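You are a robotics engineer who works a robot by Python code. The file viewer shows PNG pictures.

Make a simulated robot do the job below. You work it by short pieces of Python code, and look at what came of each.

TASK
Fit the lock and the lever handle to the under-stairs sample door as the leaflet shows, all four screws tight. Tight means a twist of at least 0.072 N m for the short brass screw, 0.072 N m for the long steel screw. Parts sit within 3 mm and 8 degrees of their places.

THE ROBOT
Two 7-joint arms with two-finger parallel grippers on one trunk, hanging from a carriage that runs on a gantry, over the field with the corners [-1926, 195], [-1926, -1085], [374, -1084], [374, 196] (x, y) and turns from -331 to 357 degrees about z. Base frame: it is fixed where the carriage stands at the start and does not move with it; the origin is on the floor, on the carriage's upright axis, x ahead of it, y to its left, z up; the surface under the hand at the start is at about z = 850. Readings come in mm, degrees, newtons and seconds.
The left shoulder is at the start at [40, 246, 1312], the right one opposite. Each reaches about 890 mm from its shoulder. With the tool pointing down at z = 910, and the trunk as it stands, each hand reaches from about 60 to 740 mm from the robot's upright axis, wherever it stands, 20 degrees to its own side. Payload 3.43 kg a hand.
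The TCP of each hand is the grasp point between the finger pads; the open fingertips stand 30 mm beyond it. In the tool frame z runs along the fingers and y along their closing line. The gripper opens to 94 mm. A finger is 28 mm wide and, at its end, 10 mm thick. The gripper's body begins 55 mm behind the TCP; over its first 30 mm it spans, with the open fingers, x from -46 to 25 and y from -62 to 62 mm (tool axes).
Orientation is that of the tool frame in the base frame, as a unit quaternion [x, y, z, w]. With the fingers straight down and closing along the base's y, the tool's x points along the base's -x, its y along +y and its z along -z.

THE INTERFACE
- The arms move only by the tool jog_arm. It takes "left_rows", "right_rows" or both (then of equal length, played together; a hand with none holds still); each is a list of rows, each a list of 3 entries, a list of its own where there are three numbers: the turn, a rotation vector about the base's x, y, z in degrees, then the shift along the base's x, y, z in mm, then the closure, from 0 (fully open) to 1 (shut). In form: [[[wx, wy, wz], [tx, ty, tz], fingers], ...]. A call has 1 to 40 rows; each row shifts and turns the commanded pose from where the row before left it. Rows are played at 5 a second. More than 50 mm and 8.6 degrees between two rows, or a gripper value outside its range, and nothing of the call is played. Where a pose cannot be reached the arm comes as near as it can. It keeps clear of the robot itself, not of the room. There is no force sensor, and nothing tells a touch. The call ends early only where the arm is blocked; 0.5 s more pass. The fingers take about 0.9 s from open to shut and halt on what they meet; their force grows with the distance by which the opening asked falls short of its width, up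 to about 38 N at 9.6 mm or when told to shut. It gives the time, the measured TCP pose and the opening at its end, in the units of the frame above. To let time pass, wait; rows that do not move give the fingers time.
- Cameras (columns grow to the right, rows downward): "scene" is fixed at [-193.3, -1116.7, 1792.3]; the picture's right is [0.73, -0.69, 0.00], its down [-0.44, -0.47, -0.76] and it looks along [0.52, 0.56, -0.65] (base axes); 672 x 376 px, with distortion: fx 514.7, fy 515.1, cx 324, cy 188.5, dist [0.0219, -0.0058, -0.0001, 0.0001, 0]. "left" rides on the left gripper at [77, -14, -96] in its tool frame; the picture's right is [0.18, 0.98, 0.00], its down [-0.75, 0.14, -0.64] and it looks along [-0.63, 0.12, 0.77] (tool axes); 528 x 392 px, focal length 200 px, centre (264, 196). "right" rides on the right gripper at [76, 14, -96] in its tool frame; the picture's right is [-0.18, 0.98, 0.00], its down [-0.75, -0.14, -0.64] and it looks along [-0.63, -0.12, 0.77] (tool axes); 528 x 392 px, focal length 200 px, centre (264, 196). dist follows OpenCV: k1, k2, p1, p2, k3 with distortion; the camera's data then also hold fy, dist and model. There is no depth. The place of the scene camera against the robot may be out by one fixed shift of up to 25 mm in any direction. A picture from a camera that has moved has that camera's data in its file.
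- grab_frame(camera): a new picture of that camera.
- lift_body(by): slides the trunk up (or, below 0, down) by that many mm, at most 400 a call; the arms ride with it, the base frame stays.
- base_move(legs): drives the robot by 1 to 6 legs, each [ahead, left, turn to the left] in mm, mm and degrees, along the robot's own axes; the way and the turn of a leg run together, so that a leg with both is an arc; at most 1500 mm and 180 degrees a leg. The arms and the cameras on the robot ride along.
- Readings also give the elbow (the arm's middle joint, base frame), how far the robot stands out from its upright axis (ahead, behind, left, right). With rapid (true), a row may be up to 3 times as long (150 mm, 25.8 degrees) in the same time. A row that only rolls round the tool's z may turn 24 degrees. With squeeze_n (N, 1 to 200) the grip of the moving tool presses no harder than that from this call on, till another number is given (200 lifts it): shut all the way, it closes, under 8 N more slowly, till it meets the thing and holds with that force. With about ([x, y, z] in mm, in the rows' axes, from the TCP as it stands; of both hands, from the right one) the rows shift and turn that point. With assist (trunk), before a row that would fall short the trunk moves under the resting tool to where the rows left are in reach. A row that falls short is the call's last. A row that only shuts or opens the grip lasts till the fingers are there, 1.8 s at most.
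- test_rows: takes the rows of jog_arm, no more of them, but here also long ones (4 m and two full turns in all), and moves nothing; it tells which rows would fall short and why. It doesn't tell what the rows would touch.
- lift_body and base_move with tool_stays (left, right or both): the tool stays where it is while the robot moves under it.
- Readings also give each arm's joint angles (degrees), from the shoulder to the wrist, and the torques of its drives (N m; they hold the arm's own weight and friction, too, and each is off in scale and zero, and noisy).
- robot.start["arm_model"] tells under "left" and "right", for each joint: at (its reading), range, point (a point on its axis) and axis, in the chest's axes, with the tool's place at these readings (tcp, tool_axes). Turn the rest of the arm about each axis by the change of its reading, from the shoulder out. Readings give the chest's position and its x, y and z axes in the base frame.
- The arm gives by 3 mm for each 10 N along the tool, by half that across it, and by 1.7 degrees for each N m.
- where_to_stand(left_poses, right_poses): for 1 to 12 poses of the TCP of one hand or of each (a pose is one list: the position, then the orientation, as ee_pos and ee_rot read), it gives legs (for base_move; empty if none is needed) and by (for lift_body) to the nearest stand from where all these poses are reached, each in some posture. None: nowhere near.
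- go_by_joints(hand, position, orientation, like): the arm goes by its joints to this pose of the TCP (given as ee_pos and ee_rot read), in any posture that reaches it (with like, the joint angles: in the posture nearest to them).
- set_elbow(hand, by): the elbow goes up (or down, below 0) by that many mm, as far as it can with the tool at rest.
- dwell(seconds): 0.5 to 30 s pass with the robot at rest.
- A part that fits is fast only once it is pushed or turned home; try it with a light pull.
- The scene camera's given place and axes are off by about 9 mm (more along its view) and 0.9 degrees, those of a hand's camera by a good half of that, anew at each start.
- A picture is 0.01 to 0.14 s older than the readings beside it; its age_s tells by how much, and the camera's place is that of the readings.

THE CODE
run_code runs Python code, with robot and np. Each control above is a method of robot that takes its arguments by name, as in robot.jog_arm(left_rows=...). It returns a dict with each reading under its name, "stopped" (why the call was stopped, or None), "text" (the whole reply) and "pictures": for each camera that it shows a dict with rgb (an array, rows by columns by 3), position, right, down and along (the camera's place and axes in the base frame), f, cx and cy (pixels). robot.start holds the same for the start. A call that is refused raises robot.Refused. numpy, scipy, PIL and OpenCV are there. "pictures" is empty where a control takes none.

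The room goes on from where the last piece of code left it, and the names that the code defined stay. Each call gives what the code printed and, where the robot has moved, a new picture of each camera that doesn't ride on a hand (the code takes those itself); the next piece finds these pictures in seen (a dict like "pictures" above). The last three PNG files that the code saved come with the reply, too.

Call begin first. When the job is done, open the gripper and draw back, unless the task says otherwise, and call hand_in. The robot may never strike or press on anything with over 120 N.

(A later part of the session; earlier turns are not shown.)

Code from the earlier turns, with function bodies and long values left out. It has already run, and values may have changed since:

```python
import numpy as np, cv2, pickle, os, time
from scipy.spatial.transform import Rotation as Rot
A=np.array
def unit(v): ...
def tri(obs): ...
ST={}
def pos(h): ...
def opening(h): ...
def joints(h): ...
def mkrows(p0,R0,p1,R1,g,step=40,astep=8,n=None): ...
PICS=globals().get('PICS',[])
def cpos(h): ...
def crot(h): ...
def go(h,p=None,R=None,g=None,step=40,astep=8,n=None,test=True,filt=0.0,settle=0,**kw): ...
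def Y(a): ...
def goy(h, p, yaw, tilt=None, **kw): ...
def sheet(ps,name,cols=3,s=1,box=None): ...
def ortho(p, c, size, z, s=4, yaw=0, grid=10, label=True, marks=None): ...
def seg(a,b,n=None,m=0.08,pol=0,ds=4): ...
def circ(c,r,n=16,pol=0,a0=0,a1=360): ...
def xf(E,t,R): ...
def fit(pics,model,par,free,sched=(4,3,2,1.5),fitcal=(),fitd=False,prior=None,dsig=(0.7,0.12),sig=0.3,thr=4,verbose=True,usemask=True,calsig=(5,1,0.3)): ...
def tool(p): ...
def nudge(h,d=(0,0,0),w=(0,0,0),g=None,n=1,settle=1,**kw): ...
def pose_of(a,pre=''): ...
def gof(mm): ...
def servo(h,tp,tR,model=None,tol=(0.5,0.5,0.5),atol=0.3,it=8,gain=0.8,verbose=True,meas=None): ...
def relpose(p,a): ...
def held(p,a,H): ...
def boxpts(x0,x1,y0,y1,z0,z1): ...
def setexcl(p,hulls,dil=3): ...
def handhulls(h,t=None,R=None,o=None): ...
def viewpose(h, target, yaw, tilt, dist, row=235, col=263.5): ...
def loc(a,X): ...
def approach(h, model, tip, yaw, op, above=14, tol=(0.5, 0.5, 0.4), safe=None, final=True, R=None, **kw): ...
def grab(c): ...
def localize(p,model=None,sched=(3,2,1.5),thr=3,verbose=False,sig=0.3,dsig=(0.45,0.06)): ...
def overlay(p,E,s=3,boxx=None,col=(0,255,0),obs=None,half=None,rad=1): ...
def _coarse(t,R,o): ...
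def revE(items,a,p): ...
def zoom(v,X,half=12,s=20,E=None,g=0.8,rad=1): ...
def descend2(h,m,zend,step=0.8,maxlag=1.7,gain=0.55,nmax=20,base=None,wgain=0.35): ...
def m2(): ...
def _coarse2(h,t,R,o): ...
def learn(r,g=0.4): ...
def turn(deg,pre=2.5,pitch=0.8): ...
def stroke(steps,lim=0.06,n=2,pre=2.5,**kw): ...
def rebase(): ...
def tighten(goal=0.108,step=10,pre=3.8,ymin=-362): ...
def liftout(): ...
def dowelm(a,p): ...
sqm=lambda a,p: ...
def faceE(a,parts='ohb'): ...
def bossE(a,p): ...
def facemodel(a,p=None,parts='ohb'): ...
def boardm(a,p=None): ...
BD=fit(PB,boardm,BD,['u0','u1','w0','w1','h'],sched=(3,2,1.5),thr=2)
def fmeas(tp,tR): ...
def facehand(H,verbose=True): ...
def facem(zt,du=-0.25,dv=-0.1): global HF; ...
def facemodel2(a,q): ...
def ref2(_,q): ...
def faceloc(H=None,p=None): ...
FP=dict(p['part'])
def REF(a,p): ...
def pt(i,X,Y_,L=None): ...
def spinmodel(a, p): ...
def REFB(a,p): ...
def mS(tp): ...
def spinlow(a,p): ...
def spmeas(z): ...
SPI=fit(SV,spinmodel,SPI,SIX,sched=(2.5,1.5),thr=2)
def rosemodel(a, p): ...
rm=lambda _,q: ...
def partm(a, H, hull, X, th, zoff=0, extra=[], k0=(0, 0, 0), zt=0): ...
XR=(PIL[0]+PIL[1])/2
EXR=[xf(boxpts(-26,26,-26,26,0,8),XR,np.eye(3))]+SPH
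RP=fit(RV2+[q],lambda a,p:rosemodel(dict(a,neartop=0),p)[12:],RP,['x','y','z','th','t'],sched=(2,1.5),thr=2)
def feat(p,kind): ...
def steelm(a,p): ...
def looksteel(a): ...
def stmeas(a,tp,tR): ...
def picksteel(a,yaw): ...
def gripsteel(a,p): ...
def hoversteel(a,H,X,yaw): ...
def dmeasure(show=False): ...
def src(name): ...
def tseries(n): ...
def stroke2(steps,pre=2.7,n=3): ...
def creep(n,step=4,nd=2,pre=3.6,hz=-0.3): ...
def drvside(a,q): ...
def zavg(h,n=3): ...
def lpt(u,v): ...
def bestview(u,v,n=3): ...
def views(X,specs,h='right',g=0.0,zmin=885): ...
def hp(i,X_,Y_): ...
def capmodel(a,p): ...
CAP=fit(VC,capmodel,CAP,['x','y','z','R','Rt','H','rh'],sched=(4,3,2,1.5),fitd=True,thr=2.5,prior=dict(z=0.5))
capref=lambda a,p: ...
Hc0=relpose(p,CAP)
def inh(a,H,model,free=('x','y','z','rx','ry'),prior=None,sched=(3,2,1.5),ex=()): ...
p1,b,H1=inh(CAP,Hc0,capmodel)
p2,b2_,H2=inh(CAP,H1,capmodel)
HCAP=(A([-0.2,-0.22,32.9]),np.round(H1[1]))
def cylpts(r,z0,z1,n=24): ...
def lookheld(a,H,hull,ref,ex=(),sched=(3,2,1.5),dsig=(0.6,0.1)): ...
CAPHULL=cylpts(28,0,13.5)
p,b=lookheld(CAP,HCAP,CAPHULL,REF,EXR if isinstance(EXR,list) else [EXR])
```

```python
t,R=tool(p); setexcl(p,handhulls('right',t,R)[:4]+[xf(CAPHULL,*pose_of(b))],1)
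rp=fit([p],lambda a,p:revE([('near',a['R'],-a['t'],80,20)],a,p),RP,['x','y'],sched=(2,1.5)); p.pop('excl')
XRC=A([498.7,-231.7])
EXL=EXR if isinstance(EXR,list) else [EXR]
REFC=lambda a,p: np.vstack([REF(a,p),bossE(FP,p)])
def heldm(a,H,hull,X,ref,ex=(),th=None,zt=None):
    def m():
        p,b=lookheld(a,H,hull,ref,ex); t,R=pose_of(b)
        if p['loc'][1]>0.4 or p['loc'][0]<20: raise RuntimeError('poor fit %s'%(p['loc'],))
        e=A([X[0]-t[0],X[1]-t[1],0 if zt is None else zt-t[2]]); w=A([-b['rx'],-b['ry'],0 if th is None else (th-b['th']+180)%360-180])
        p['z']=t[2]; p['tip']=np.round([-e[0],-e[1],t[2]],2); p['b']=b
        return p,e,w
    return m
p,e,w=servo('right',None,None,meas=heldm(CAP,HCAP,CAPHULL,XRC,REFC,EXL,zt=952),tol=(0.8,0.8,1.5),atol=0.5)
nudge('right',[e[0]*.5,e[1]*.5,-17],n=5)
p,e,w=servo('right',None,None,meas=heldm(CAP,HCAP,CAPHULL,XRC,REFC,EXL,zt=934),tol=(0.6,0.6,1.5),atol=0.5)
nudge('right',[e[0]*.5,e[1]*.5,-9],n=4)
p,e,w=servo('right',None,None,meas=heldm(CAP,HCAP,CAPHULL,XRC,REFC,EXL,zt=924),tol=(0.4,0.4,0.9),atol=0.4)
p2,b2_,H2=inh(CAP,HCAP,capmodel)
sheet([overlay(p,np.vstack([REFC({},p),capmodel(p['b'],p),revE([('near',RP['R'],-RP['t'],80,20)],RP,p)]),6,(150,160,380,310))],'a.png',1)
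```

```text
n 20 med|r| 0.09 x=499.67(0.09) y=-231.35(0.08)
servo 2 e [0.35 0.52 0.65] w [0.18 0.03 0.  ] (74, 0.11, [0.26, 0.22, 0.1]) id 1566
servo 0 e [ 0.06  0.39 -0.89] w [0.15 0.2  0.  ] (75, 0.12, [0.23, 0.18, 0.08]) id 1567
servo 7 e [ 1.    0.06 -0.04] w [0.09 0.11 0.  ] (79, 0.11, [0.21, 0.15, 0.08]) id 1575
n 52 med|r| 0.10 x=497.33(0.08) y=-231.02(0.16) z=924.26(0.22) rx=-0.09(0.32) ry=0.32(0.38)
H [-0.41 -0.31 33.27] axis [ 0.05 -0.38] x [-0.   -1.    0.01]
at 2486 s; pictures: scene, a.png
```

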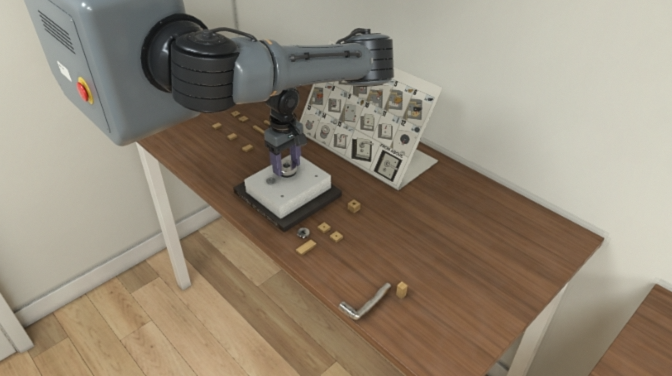

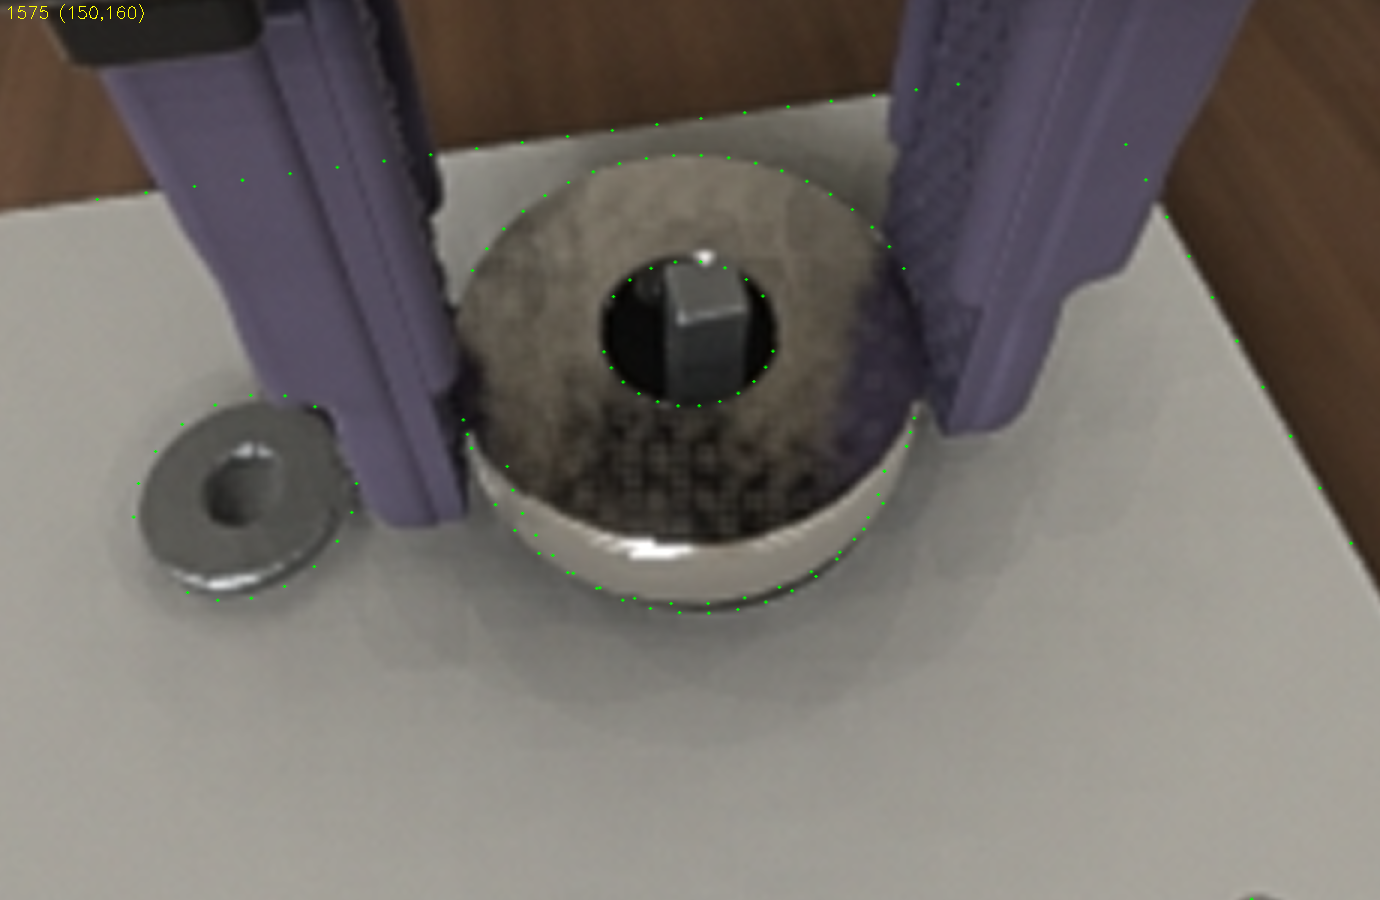

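```python
rarc=lambda a,p:revE([('near',a['R'],-a['t'],75,20)],a,p)
for i in (1563,1564,1565,1566,1567):
    p=PICS[i]; t,R=tool(p); setexcl(p,handhulls('right',t,R)[:4]+[xf(CAPHULL,*pose_of(held(p,CAP,HCAP)))]+EXL,1); localize(p,REF,dsig=(0.6,0.1))
    setexcl(p,handhulls('right',t,R)[:4]+[xf(CAPHULL,*pose_of(held(p,CAP,HCAP)))],1)
    rp=fit([p],rarc,dict(RP,x=499.3),['x','y'],sched=(2,1.5)); p.pop('excl')
rall=lambda a,p:revE([('far',a['R'],0,88,20),('near',a['R'],-a['t'],75,20)],a,p)
ims=[]
for i in (1311,1379,1509,1525):
    p=PICS[i]; rp=fit([p],rall,dict(RP,x=499.3),['x','y'],sched=(2,1.5),thr=4); ims.append(zoom(p,pose_of(RP)[0],50,5,E=rall(rp,p)))
sheet(ims,'a.png',4)
p=PICS[1563]; sheet([zoom(p,pose_of(RP)[0],36,10,E=rarc(RP,p)),zoom(p,pose_of(RP)[0],36,10,E=rarc(dict(RP,x=499.67,y=-231.35),p))],'b.png',2)
```

```text
n 20 med|r| 0.13 x=499.63(0.10) y=-231.35(0.08)
n 20 med|r| 0.14 x=499.63(0.10) y=-231.34(0.08)
n 19 med|r| 0.09 x=499.51(0.11) y=-231.39(0.07)
n 19 med|r| 0.10 x=499.61(0.10) y=-231.40(0.07)
n 14 med|r| 0.03 x=499.50(0.13) y=-231.45(0.07)
n 39 med|r| 0.10 x=499.15(0.08) y=-231.47(0.08)
n 39 med|r| 0.11 x=499.79(0.08) y=-231.44(0.08)
n 38 med|r| 0.12 x=499.91(0.06) y=-231.29(0.06)
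n 38 med|r| 0.14 x=499.86(0.06) y=-231.24(0.06)
at 2486 s; pictures: a.png, b.png
```

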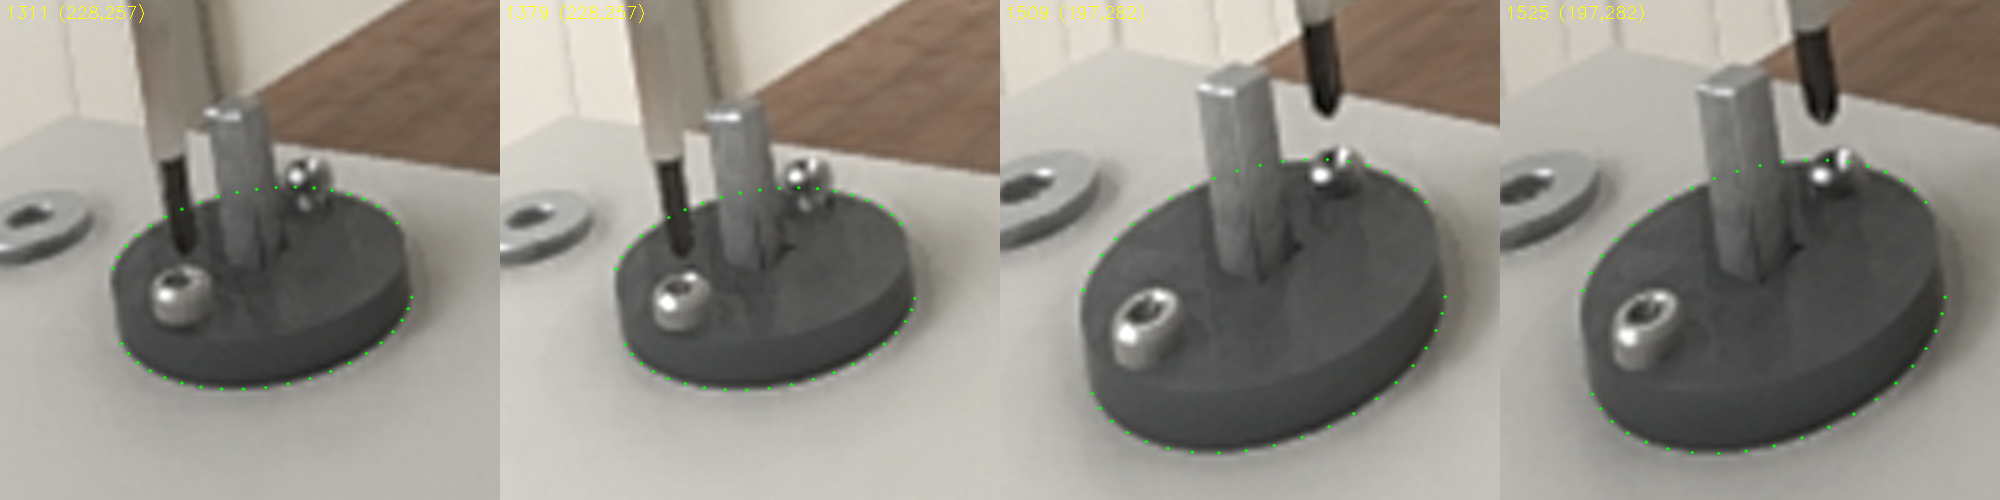

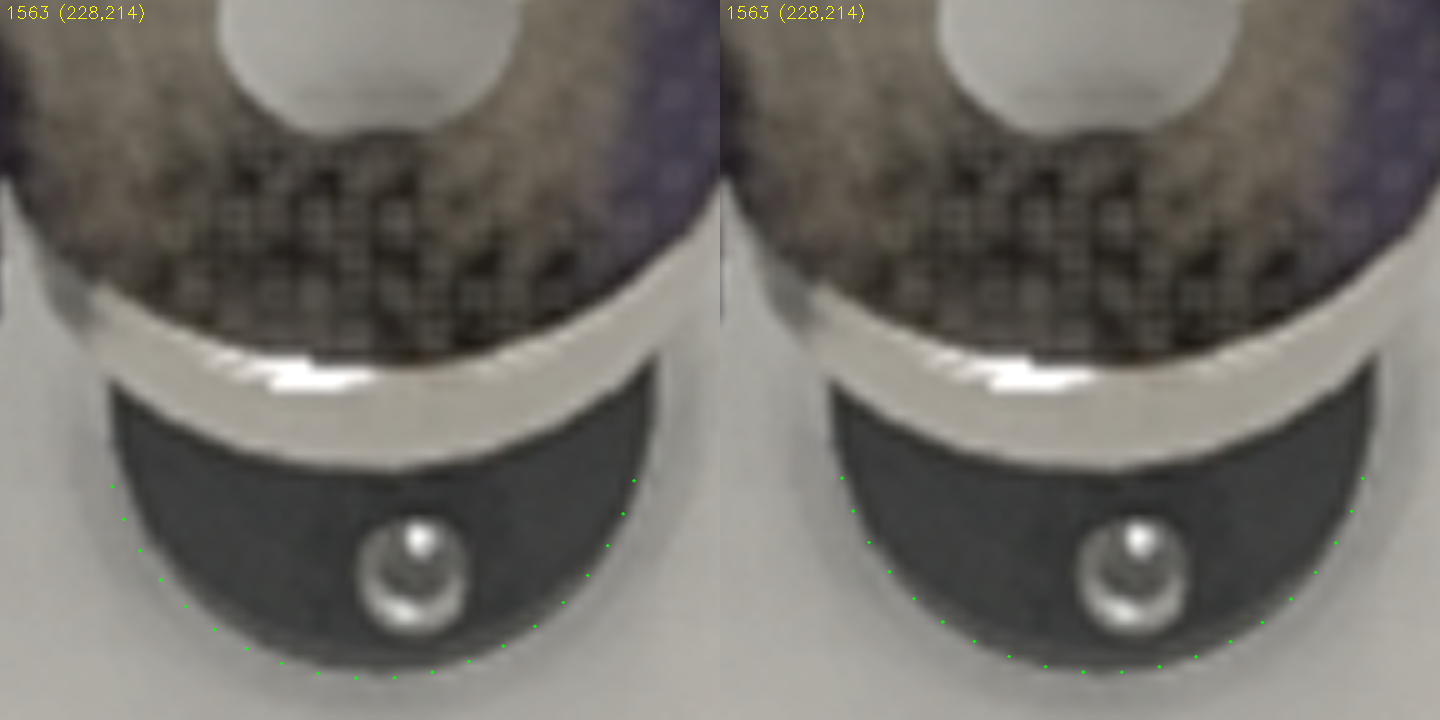

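```python
XRC=A([499.6,-231.4]); HCAP=(A([-0.3,-0.27,33.05]),HCAP[1])
p,e,w=servo('right',None,None,meas=heldm(CAP,HCAP,CAPHULL,XRC,REF,EXL,zt=923.5),tol=(0.4,0.4,0.9),atol=0.4,gain=0.6)
m=heldm(CAP,HCAP,CAPHULL,XRC,REF,EXL)
p,lag,off=descend2('right',m,914.3,step=0.7,maxlag=1.8,nmax=18)
sheet([overlay(p,np.vstack([capmodel(p['b'],p)]),6,(150,160,380,310))],'a.png',1)
```

```text
servo 1 e [-0.01  0.28 -0.29] w [-0.17 -0.21  0.  ] (65, 0.05, [0.22, 0.15, 0.08]) id 1578
0 1580 tip [ -1.03  -0.75 922.5 ] w [-0.3  -0.23] lag -0.6 [18.52  8.19  1.56 -0.12  0.08] 54.2
1 1581 tip [  0.2    0.77 922.23] w [0.1  0.11] lag 0.1 [18.61  8.01  1.59 -0.17  0.08] 54.2
2 1582 tip [  0.97  -0.83 921.9 ] w [0.08 0.12] lag 0.4 [18.45  8.15  1.22 -0.02  0.03] 54.2
3 1583 tip [  0.27  -0.14 921.71] w [0.08 0.12] lag 0.8 [18.08  8.2   1.48 -0.16  0.05] 54.2
4 1584 tip [ -0.    -0.09 920.41] w [0.09 0.13] lag 0.2 [18.18  8.16  1.41 -0.08  0.07] 54.2
5 1585 tip [ -0.3    0.4  920.08] w [-0.21 -0.2 ] lag 0.5 [17.64  8.02  1.21  0.    0.02] 54.2
6 1586 tip [ -0.12  -0.19 918.57] w [-0.37 -0.23] lag -0.4 [17.69  7.69  1.56 -0.46  0.06] 54.2
7 1587 tip [  0.17  -0.22 918.36] w [-0.07  0.15] lag 0.2 [18.99  7.53  1.13 -0.62  0.08] 54.2
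8 1588 tip [  0.21  -0.2  918.2 ] w [0.03 0.18] lag 0.7 [18.15  7.94  1.21 -0.28  0.05] 54.2
9 1589 tip [ -0.27   0.23 917.97] w [0.06 0.18] lag 1.1 [17.92  8.23  1.49 -0.14  0.09] 54.2
10 1590 tip [ -0.32  -0.03 917.05] w [-0.04  0.35] lag 0.8 [17.46  7.51  2.08 -0.25  0.03] 54.2
11 1591 tip [ -0.25  -0.11 915.97] w [-0.07 -0.38] lag 0.5 [17.91  7.92  1.69 -0.17  0.08] 54.2
12 1592 tip [  0.32   0.54 915.58] w [-0.03 -0.42] lag 0.7 [18.03  8.59  1.02  0.03  0.05] 54.2
13 1593 tip [  0.26   0.54 914.26] w [-0.02  0.3 ] lag 0.1 [18.39  8.23  1.45 -0.13  0.08] 54.2
at 2494 s; pictures: scene, a.png
```

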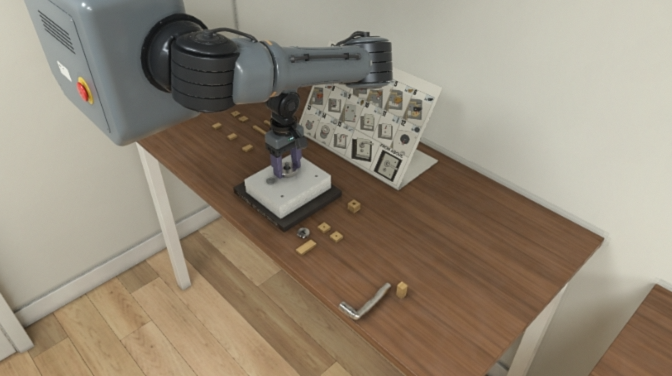

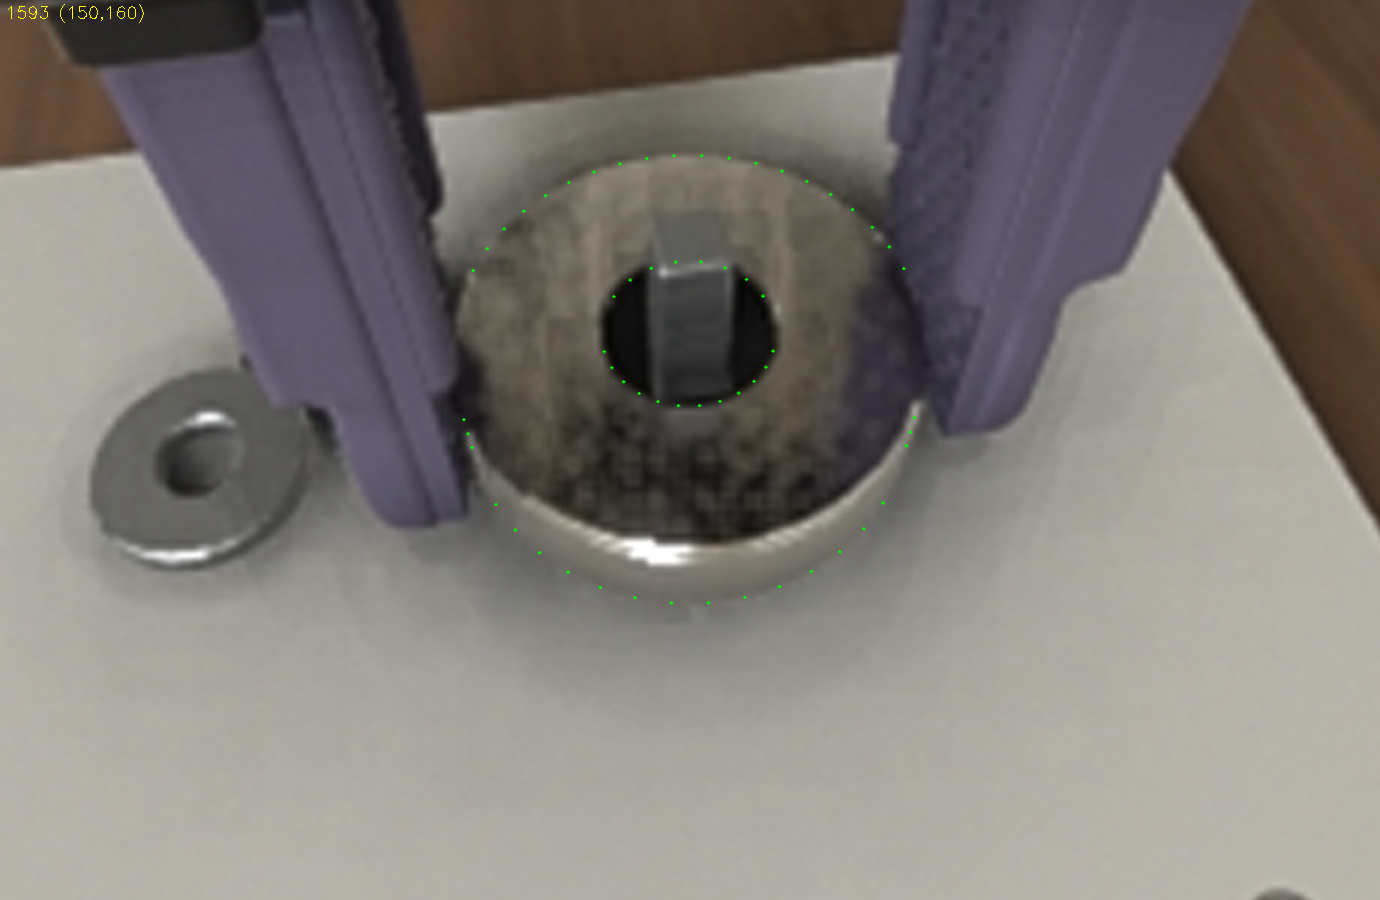

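```python
for k in range(8):
    nudge('right',[0,0,-0.8],maxerr=10); p,e,w=m(); lag=p['z']-cpos('right')[2]-off
    print(p['id'],p['tip'],w[:2],'lag %.1f'%lag,A(ST['right_joint torques'])[[0,2,3,4]],opening('right'))
    if lag>4.6: break
p2,b2_,H2=inh(CAP,HCAP,capmodel)
sheet([overlay(p,np.vstack([capmodel(p['b'],p)]),6,(150,160,380,310))],'a.png',1)
```

```text
1594 [ -0.24   0.1  913.91] [-0.04  0.32] lag 0.5 [18.24  8.02  0.81  0.18] 54.2
1595 [ -0.33   0.06 913.91] [-0.04  0.35] lag 1.3 [18.31  8.    0.53  0.15] 54.2
1596 [ -0.32   0.05 913.92] [-0.04  0.38] lag 2.1 [18.23  8.    0.68  0.17] 54.2
1597 [ -0.31   0.05 913.93] [-0.03  0.42] lag 2.9 [17.18  6.92  0.55  0.14] 54.2
1598 [ -0.34   0.06 913.92] [-0.01  0.45] lag 3.7 [16.46  6.45  0.21  0.26] 54.2
1599 [ -0.34   0.05 913.91] [-0.01  0.44] lag 4.5 [15.7   5.95 -0.24  0.38] 54.2
1600 [ -0.35   0.04 913.91] [-0.01  0.45] lag 5.3 [16.06  5.93 -0.11  0.4 ] 54.2
n 54 med|r| 0.11 x=498.89(0.08) y=-231.42(0.17) z=914.53(0.23) rx=0.04(0.32) ry=0.01(0.38)
H [-0.05 -0.24 32.72] axis [ 0.09 -0.4 ] x [-0.   -1.    0.01]
at 2498 s; pictures: scene, a.png
```

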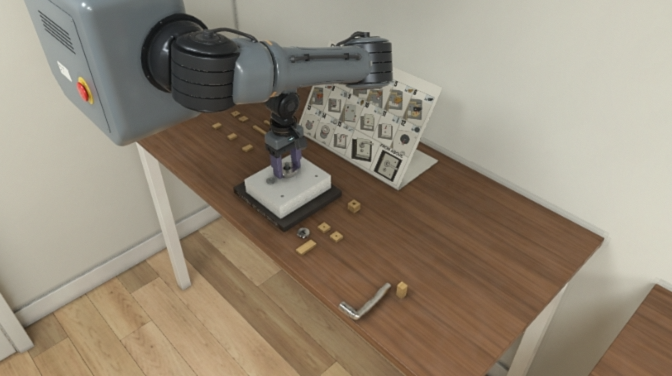

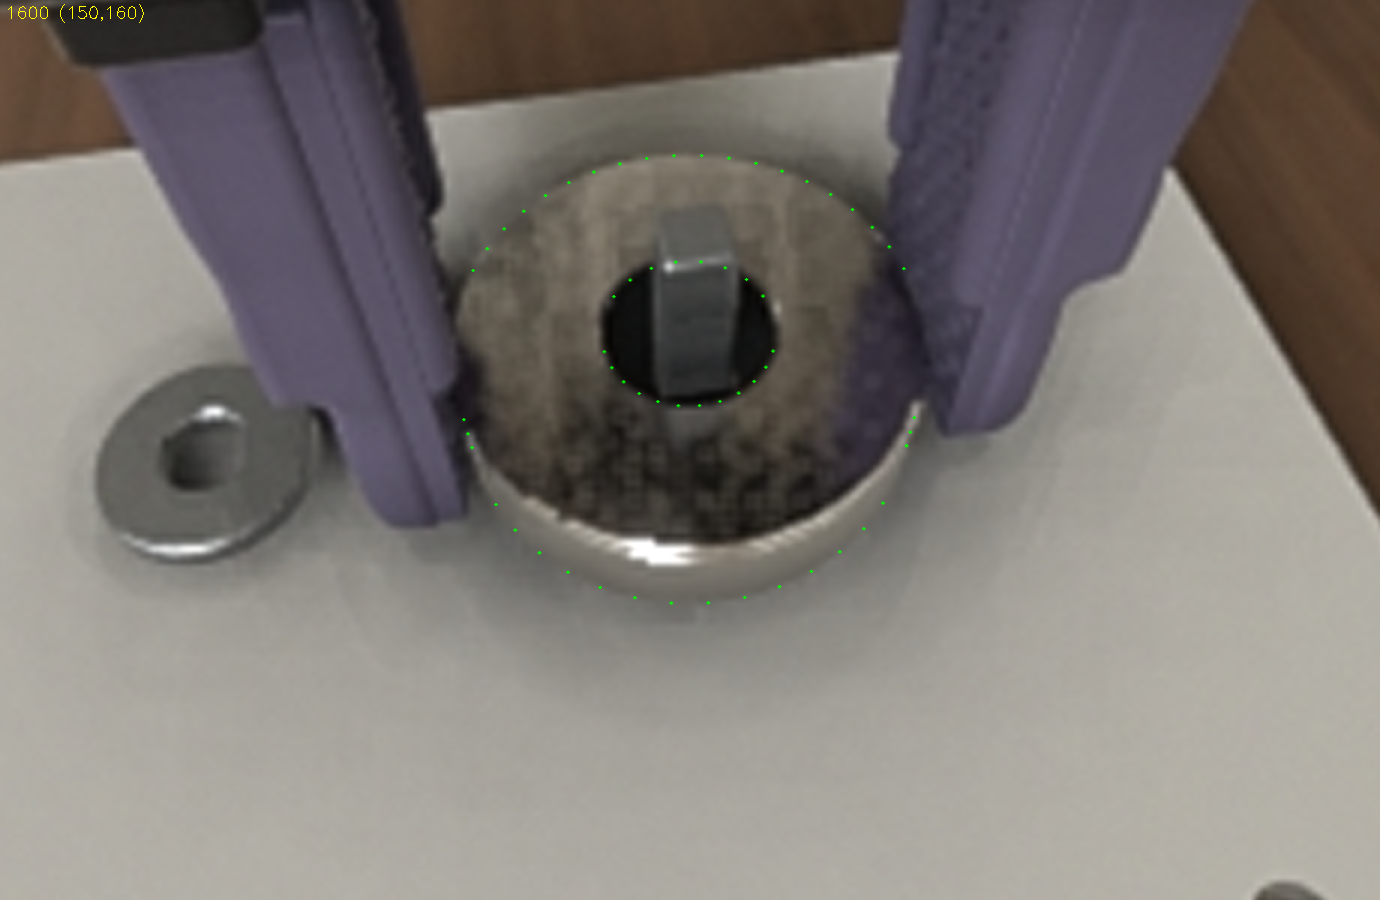

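```python
def probe(d,m,off,n=1):
    nudge('right',[0,0,d],n=n,maxerr=14); p,e,w=m(); lag=p['z']-cpos('right')[2]-off
    print(p['id'],p['tip'],w[:2],'lag %.1f'%lag,A(ST['right_joint torques'])[[0,2,3,4]],opening('right')); return p,lag
for k in range(3): p,lag=probe(-1.0,m,off)
p,lag=probe(lag-2,m,off,n=3)
for k in range(6):
    p,lag=probe(0.8,m,off)
    if p['z']>914.7 or lag<-2.6: break
p2,b2_,H2=inh(CAP,HCAP,capmodel)
```

```text
1602 [ -0.36   0.04 913.87] [-0.01  0.35] lag 6.3 [15.28  5.42 -0.61  0.44] 54.2
1603 [ -0.41   0.04 913.82] [-0.    0.25] lag 7.2 [14.77  4.91 -1.03  0.55] 54.2
1604 [ -0.39   0.02 913.72] [-0.04  0.05] lag 8.1 [13.67  4.63 -1.42  0.67] 54.2
1605 [ -0.48  -0.01 913.72] [-0.06  0.01] lag 2.0 [16.69  7.06  0.35  0.16] 54.2
1606 [ -0.48  -0.   913.72] [-0.06  0.01] lag 1.2 [17.32  7.53  1.    0.  ] 54.2
1607 [ -0.48  -0.   913.72] [-0.05  0.02] lag 0.4 [18.16  8.1   1.43 -0.17] 54.2
1608 [ -0.6    0.01 913.71] [0.  0.1] lag -0.4 [17.8   8.36  2.5  -0.26] 54.2
1609 [ -0.61   0.   913.72] [-0.01  0.11] lag -1.2 [17.84  8.37  2.86 -0.29] 54.2
1610 [ -0.63  -0.02 913.75] [-0.03  0.1 ] lag -2.0 [19.27  9.18  2.38 -0.16] 54.2
1611 [ -0.5    0.04 916.64] [-0.01  0.13] lag 0.1 [18.42  8.17  1.39 -0.19] 54.2
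n 50 med|r| 0.14 x=499.00(0.08) y=-230.51(0.18) z=916.82(0.25) rx=0.59(0.33) ry=0.05(0.39)
H [-0.61 -0.39 33.15] axis [ 0.61 -0.17] x [-0. -1.  0.]
at 2503 s; pictures: scene
```

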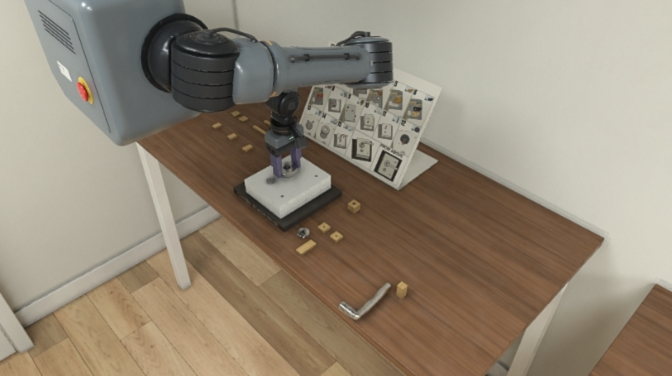

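```python
for k in range(14):
    p,lag=probe(-0.9,m,off)
    if lag>7: break
p,lag=probe(lag-2.2,m,off,n=3)
nudge('right',g=gof(58),settle=4); nudge('right',g=gof(68),settle=2)
nudge('right',[0,0,45],n=6,settle=2)
p=grab('right'); t,R=tool(p); setexcl(p,handhulls('right',t,R)[:4]+[xf(CAPHULL,[XRC[0],XRC[1],914],np.eye(3))],1); localize(p,REF,dsig=(0.6,0.1))
setexcl(p,handhulls('right',t,R)[:4]+[xf(boxpts(-4.5,4.5,-4.5,4.5,10,33),[XRC[0],XRC[1],914],np.eye(3))],1)
CAPIN=fit([p],capmodel,dict(CAP,x=XRC[0],y=XRC[1],z=914,rx=0,ry=0),['x','y','z'],sched=(2,1.5),thr=2.5); p.pop('excl')
sheet([overlay(p,capmodel(CAPIN,p),6,(150,190,380,340))],'a.png',1)
```

```text
1613 [ -0.48   0.03 915.38] [-0.   0.1] lag -0.2 [17.93  8.04  1.36 -0.05] 54.2
1614 [ -0.49   0.04 915.34] [-0.01  0.12] lag 0.6 [18.11  8.13  1.5  -0.1 ] 54.2
1615 [  0.07  -0.32 914.19] [-0.08  0.11] lag 0.4 [18.23  7.94  1.48 -0.35] 54.2
1616 [  0.28   0.02 913.58] [-0.04  0.15] lag 0.7 [17.12  7.24  0.83 -0.23] 54.2
1617 [  0.27   0.03 913.58] [-0.04  0.14] lag 1.6 [17.6   7.39  0.77 -0.22] 54.2
1618 [  0.27   0.04 913.57] [-0.05  0.13] lag 2.4 [16.39  6.33  0.9  -0.32] 54.2
1619 [  0.27   0.03 913.58] [-0.06  0.14] lag 3.4 [16.69  6.33  1.03 -0.25] 54.2
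1620 [  0.27   0.04 913.57] [-0.05  0.14] lag 4.2 [15.02  5.59  0.84  0.12] 54.2
1621 [  0.27   0.04 913.57] [-0.05  0.13] lag 5.1 [15.59  5.66 -0.06  0.4 ] 54.2
1622 [  0.29   0.05 913.56] [-0.04  0.12] lag 6.0 [15.04  5.31 -0.13  0.44] 54.2
1623 [  0.28   0.05 913.57] [-0.05  0.13] lag 6.9 [14.1   4.24 -0.32  0.18] 54.2
1624 [  0.29   0.06 913.47] [-0.02  0.09] lag 7.8 [14.    4.26 -0.81  0.63] 54.2
1625 [  0.28   0.06 913.47] [-0.02  0.09] lag 2.2 [16.57  6.75  0.8   0.1 ] 54.2
n 55 med|r| 0.16 x=500.01(0.07) y=-231.36(0.14) z=913.33(0.30)
at 2514 s; pictures: scene, a.png
```

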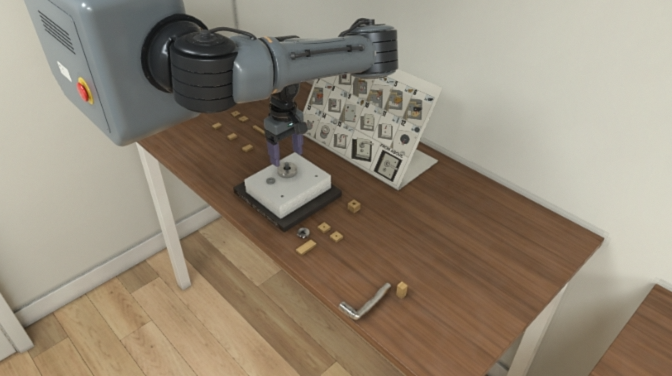

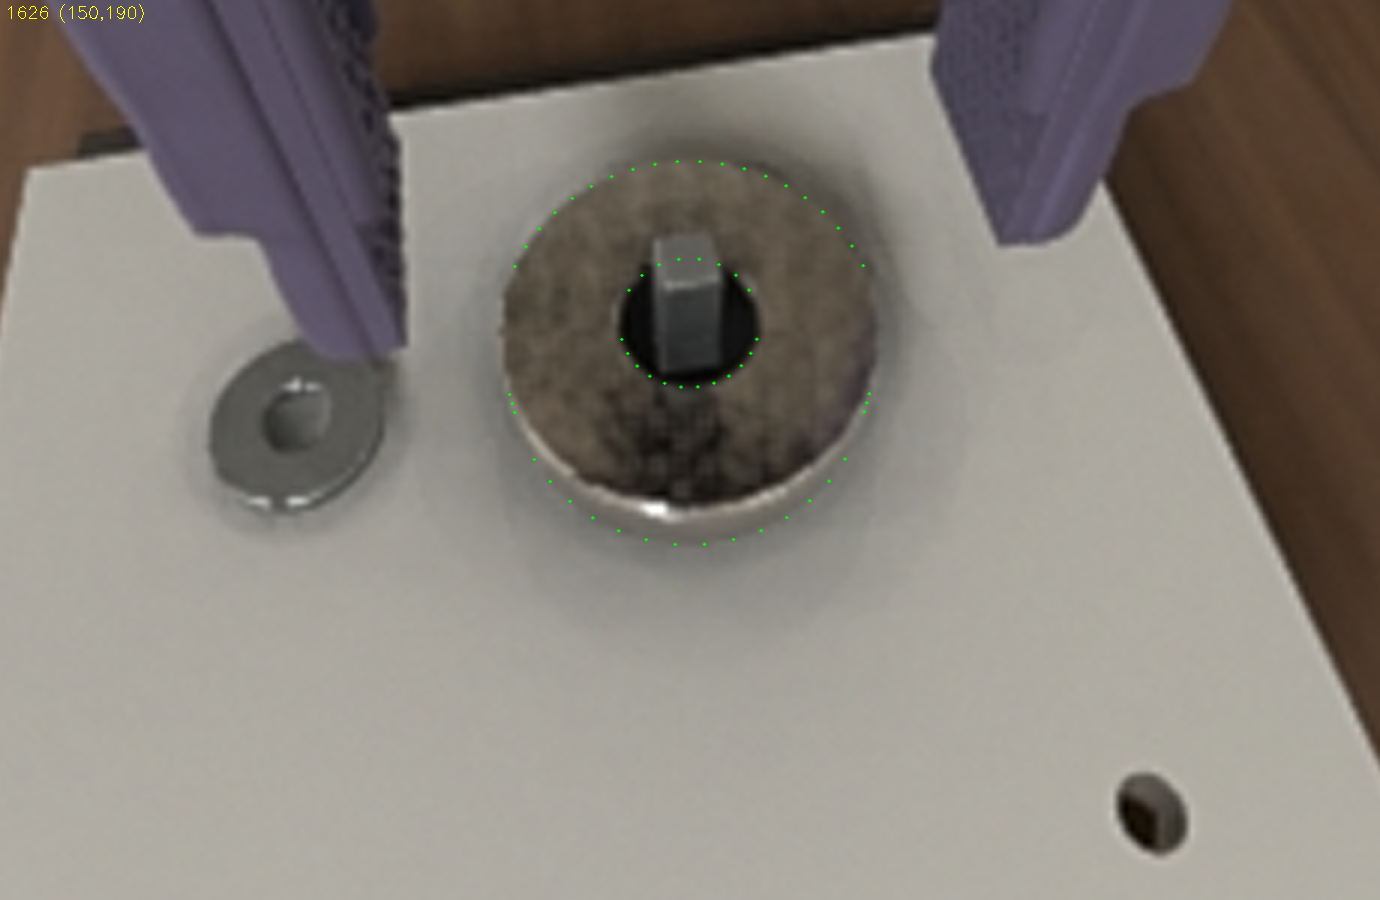

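```python
go('right',[cpos('right')[0],cpos('right')[1],1010],g=0.0,step=20)
XE=A([408,-391,853.])
go('right',[430,-420,1000],Y(90),0.0,step=25,filt=0.6)
for s_ in [(90,0,170,300),(135,10,170,300),(180,10,170,300),(90,45,160,290),(60,35,160,290)]:
    vp,vR=viewpose('right',XE,*s_); c=_coarse(vp,vR.as_matrix(),94); onb=c[(c[:,0]>370)&(c[:,1]>-364)]; ond=c[(c[:,0]>385)&(c[:,1]>-335)]
    print(s_,np.round(vp),c[:,2].min().round(),onb[:,2].min().round() if len(onb) else None,ond[:,2].min().round() if len(ond) else None,robot.test_rows(right_rows=mkrows(cpos('right'),crot('right'),vp,vR,0,30,7))['text'][:200])
print(BD)
```

```text
(90, 0, 170, 300) [ 416. -348.  922.] 892.0 892.0 892.0 every row is in reach
(135, 10, 170, 300) [ 393. -364.  929.] 897.0 897.0 897.0 every row is in reach
(180, 10, 170, 300) [ 378. -383.  929.] 897.0 897.0 897.0 every row is in reach
(90, 45, 160, 290) [ 415. -405.  921.] 890.0 None None every row is in reach
(60, 35, 160, 290) [ 414. -396.  923.] 890.0 898.0 None every row is in reach
{'u0': np.float64(-105.05392513306268), 'u1': np.float64(104.97653982317554), 'w0': np.float64(-177.8792036830124), 'w1': np.float64(41.82904711146752), 'h': np.float64(-22.518424869504)}
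at 2518 s; pictures: scene
```

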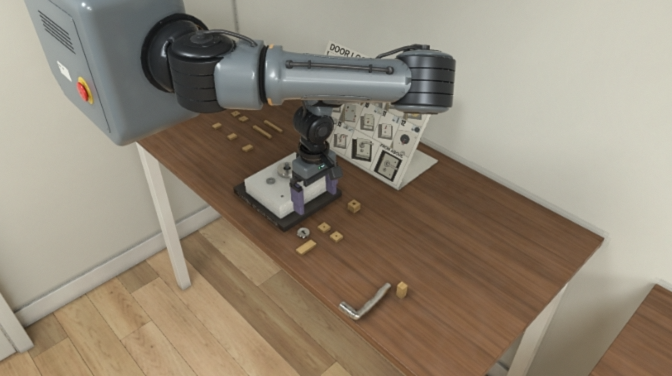

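```python
OBS={'table':(300,900,-1000,400,850),'board':(379,591,-355,-133,870),'door':(394,576,-326,-175,914.2),'boss':(428,456,-246,-218,918.5),'cover':(472,528,-260,-203,927.6),'spindle':(494,505,-237,-226,946),'hblock':(445,490,-745,-695,880),'sblock':(505,560,-450,-395,875)}
def clear(c,skip=()):
    best=(999,None)
    for k,(x0,x1,y0,y1,z1) in OBS.items():
        if k in skip: continue
        d=np.c_[np.maximum(x0-c[:,0],c[:,0]-x1),np.maximum(y0-c[:,1],c[:,1]-y1),c[:,2]-z1]
        s=np.linalg.norm(np.maximum(d,0),axis=1)+np.minimum(d.max(1),0)
        if s.min()<best[0]: best=(round(float(s.min()),1),k)
    return best
def pathclear(h,p1,R1,op,skip=(),n=12,p0=None,R0=None):
    p0=cpos(h) if p0 is None else p0; R0=crot(h) if R0 is None else R0; w=(R1*R0.inv()).as_rotvec()
    return min(clear(_coarse2(h,p0+(A(p1)-p0)*s,(Rot.from_rotvec(w*s)*R0).as_matrix(),op),skip) for s in np.linspace(0,1,n+1)[1:])
def views(X,specs,h='right',g=0.0,mc=14):
    out=[]
    for s_ in specs:
        vp,vR=viewpose(h,X,*s_); c=pathclear(h,vp,vR,94*(1-g))
        if c[0]<mc: print('skipped',s_,c); continue
        go(h,vp,vR,g,step=25,astep=7,settle=2,filt=0.6); out.append(grab(h)); print(out[-1]['id'],s_,np.round(vp),c,joints(h))
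    return out
VE=views(XE,[(90,12,200,300),(135,15,200,300),(180,15,195,300),(135,45,165,290),(90,45,160,290)])
sheet([zoom(v,XE,36,7) for v in VE],'a.png',3); sheet(VE[:4],'b.png',2)
```

```text
1627 (90, 12, 200, 300) [ 415. -376.  957.] (34.3, 'door') [  79.3   47.6 -122.5  128.2  -47.9  -25.7   67.9]
1628 (135, 15, 200, 300) [ 406. -379.  958.] (16.4, 'door') [  83.    43.4 -125.6  123.9  -50.2  -12.4   25.8]
skipped (180, 15, 195, 300) (6.6, 'door')
skipped (135, 45, 165, 290) (7.2, 'door')
1629 (90, 45, 160, 290) [ 415. -405.  921.] (15.7, 'door') [  60.2   66.6 -118.2  113.2  -15.6    8.4   29.6]
at 2523 s; pictures: scene, a.png, b.png
```

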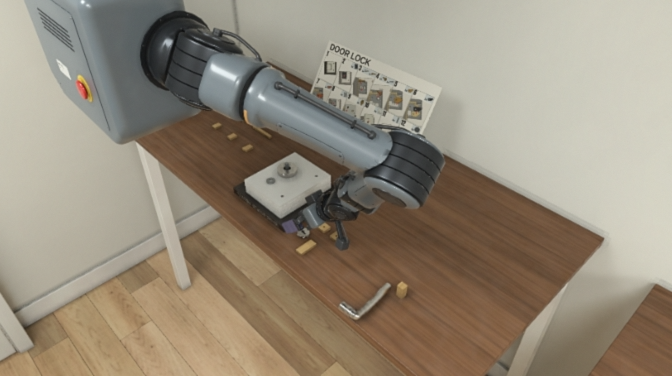

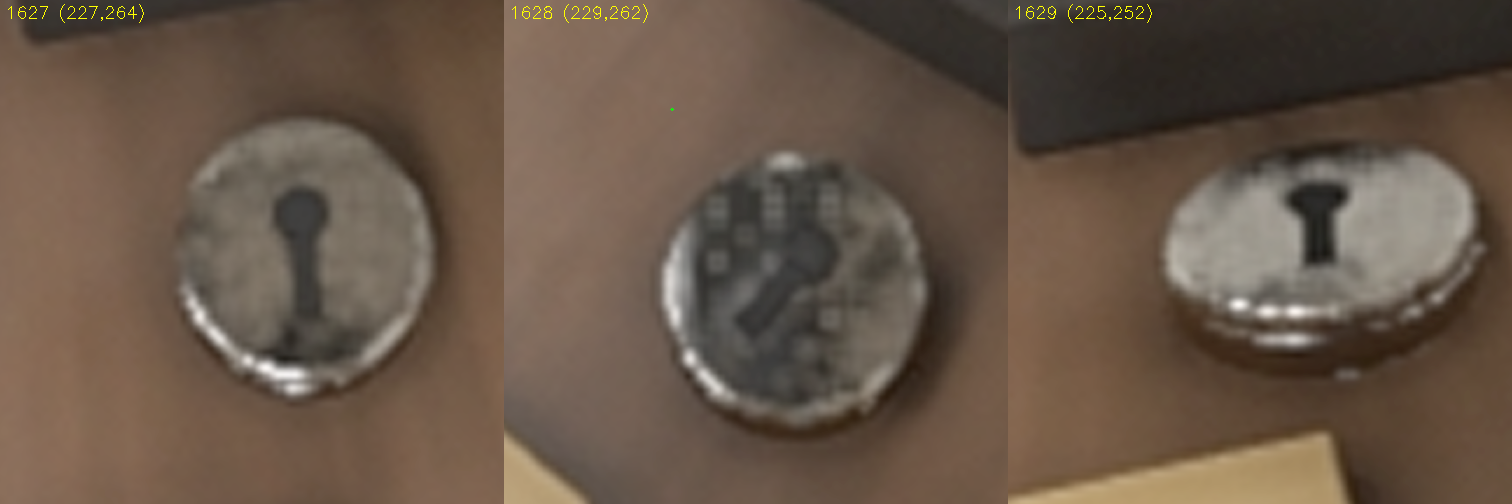

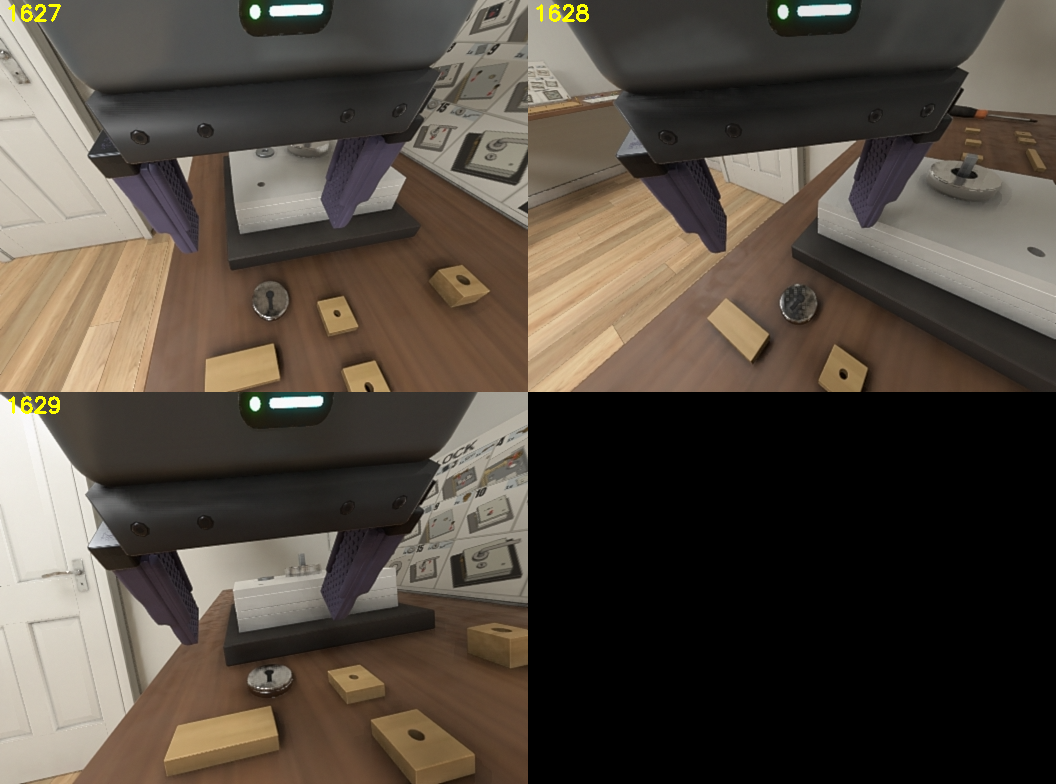

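```python
Xk,res=tri([hp(1627,301,213),hp(1628,811,256),hp(1629,1317,198)]); Xs,res2=tri([hp(1627,308,316),hp(1628,747,330),hp(1629,1319,263)]); print(Xk,res,Xs,res2)
def keyE(a):
    H=a['H']; E=[circ([a['kx'],0,H],a['kr'],10,a0=-130,a1=130),seg([a['k0']+1,a['kw'],H],[a['kx']-a['kr']-0.8,a['kw'],H],6),seg([a['k0']+1,-a['kw'],H],[a['kx']-a['kr']-0.8,-a['kw'],H],6),seg([a['k0'],-a['kw'],H],[a['k0'],a['kw'],H],2,m=0.3)]
    return xf(np.vstack(E),*pose_of(a))
def escmodel(a,p):
    return np.vstack([revE([('far',a['Rt'],a['H'],80,18),('near',a['R'],0,65,12)],a,p),keyE(a)])
d=Xk-Xs; th=np.degrees(np.arctan2(d[1],d[0])); c0=Xk-unit(d*[1,1,0])*4
ESC=dict(x=c0[0],y=c0[1],z=850,th=th,R=16,Rt=15.5,H=Xk[2]-850,kx=4,kr=3.3,kw=1.6,k0=4-np.linalg.norm(d))
ESC=fit(VE,escmodel,ESC,['x','y','z','th','R','Rt','H','kx','kr','kw','k0'],sched=(3,2,1.5,1.2),fitd=True,thr=2.5,prior=dict(z=0.3))
sheet([zoom(v,loc(ESC,[0,0,4]),30,10,E=escmodel(ESC,v)) for v in VE],'a.png',3)
```

```text
[ 414.37 -388.73  856.69] [0.21, 0.38, 0.4] [ 412.8  -400.57  856.69] [0.26, 0.36, 0.53]
n 157 med|r| 0.16 x=413.83(0.47) y=-392.19(0.58) z=849.94(0.29) th=82.92(0.50) R=14.29(0.14) Rt=15.43(0.10) H=7.63(0.21) kx=3.06(0.16) kr=3.50(0.07) kw=1.71(0.04) k0=-9.33(0.17)
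at 2523 s; pictures: a.png
```

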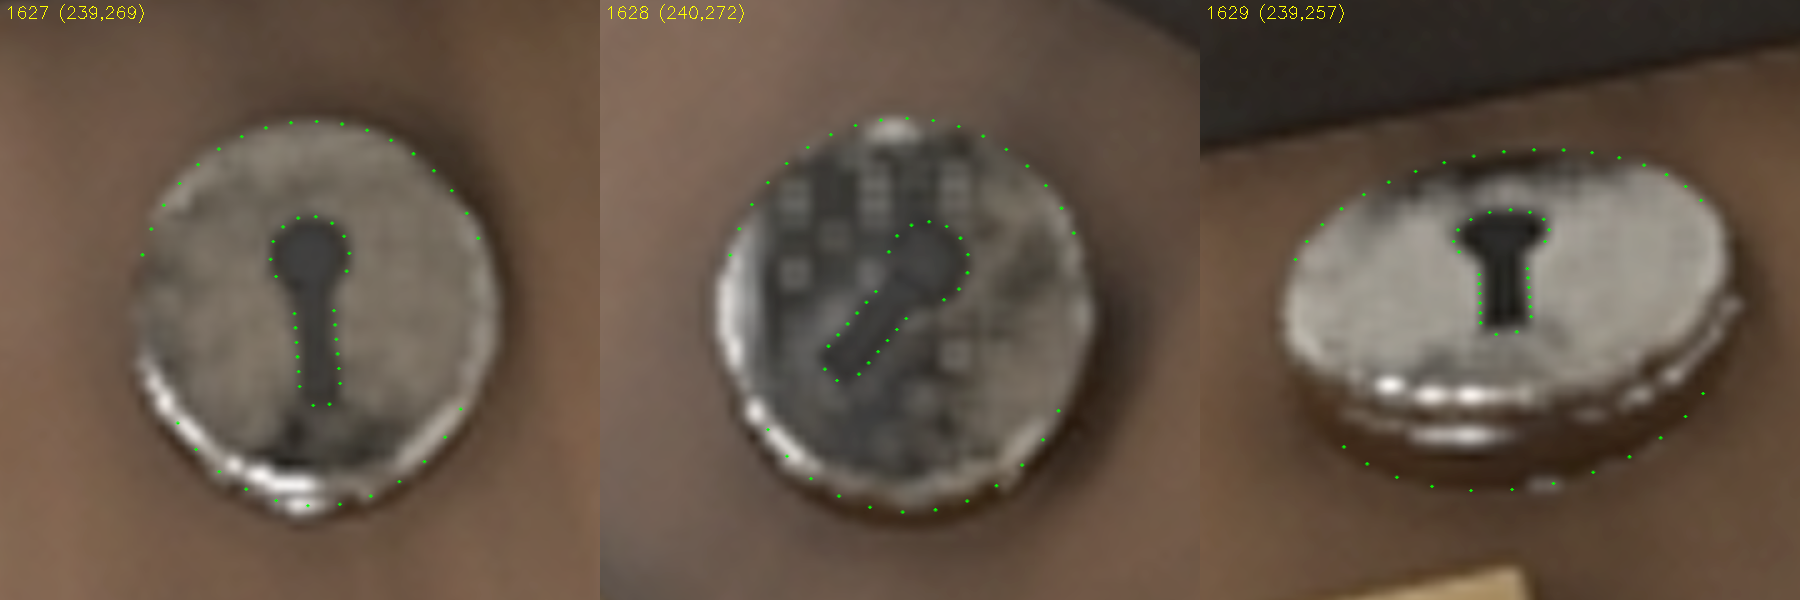

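```python
print(pathclear('right',[414,-410,1000],Y(100),94))
go('right',[414,-410,1000],Y(100),0.0,step=20,astep=7,filt=0.6)
goy('right',[414,-392,1000],220,filt=0.6)
V2=views(XE+[6,0,0],[(220,0,215,290),(263,0,205,275)],g=gof(60))
def escmodel(a,p):
    return np.vstack([revE([('far',a['R']-0.6,a['H']-0.5,80,18),('near',a['R'],0.2,65,12)],a,p),keyE(a)])
ESC=fit(VE+V2,escmodel,dict(ESC,R=15.8,H=7.2),['x','y','z','th','R','H','kx','kr','kw','k0'],sched=(2,1.5,1.2),fitd=True,thr=2.5,prior=dict(z=0.3))
sheet([zoom(v,loc(ESC,[0,0,4]),28,7,E=escmodel(ESC,v)) for v in VE+V2],'a.png',5)
```

```text
(38.0, 'sblock')
1630 (220, 0, 215, 290) [ 391. -403.  965.] (46.1, 'door') [  80.8   41.3 -124.4  131.3  -61.9  -30.9  -47.1]
1631 (263, 0, 205, 275) [ 409. -406.  951.] (47.9, 'door') [  80.    40.9 -124.4  127.3  -59.5  -29.9  -93.4]
n 267 med|r| 0.19 x=413.87(0.37) y=-392.34(0.39) z=850.05(0.28) th=82.33(0.43) R=16.15(0.06) H=6.48(0.16) kx=3.00(0.10) kr=3.50(0.06) kw=1.71(0.04) k0=-9.20(0.12)
at 2531 s; pictures: scene, a.png
```

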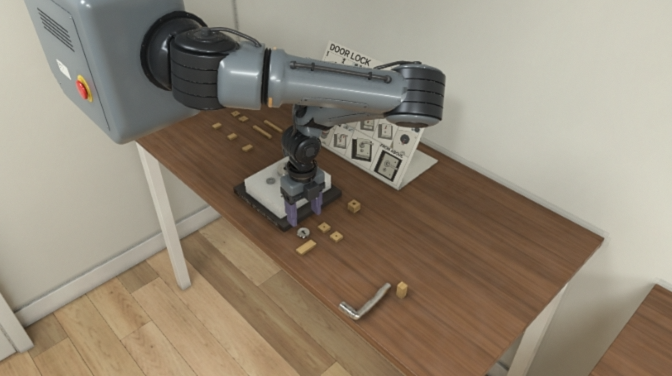

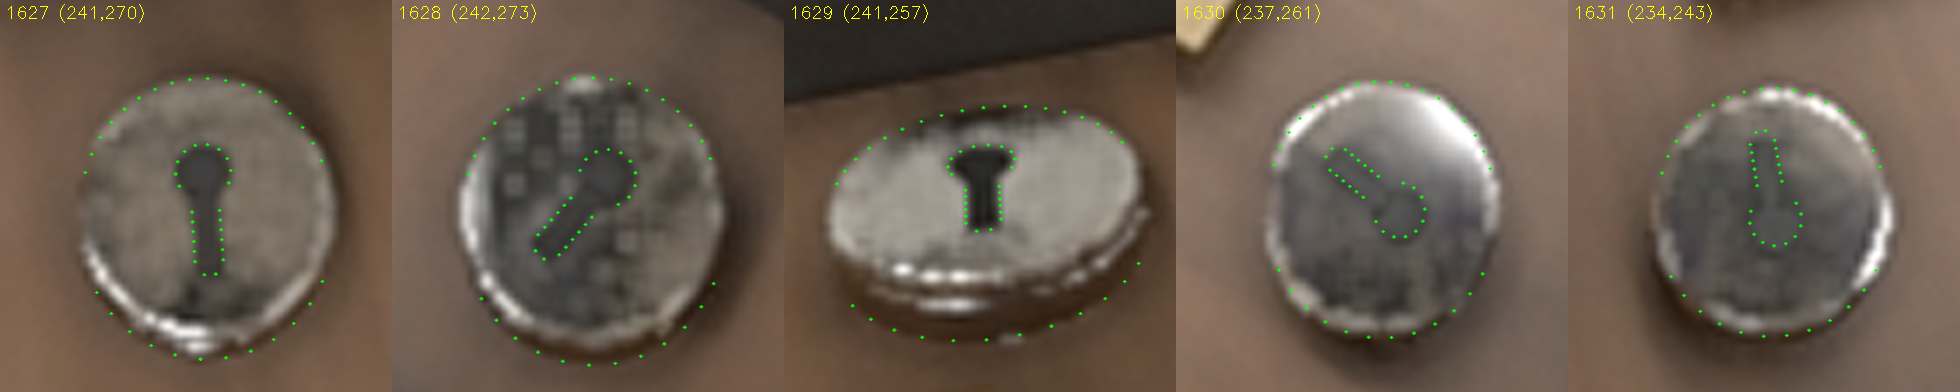

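```python
yawE=ESC['th']+180; tpE=A([ESC['x'],ESC['y'],881.3]); M=Y(yawE).as_matrix()
marks=[xf(A([[-14,s*21,30],[14,s*21,30],[14,s*31,30],[-14,s*31,30],[-14,s*21,30]],float),tpE+[0,0,3],M) for s in(1,-1)]
print(clear(_coarse(tpE,M,42),skip=('table',)))
sheet([ortho(v,[425,-392],110,855,s=5,marks=marks) for v in (VE[0],V2[1])],'a.png',2)
```

```text
(19.2, 'board')
at 2531 s; pictures: a.png
```

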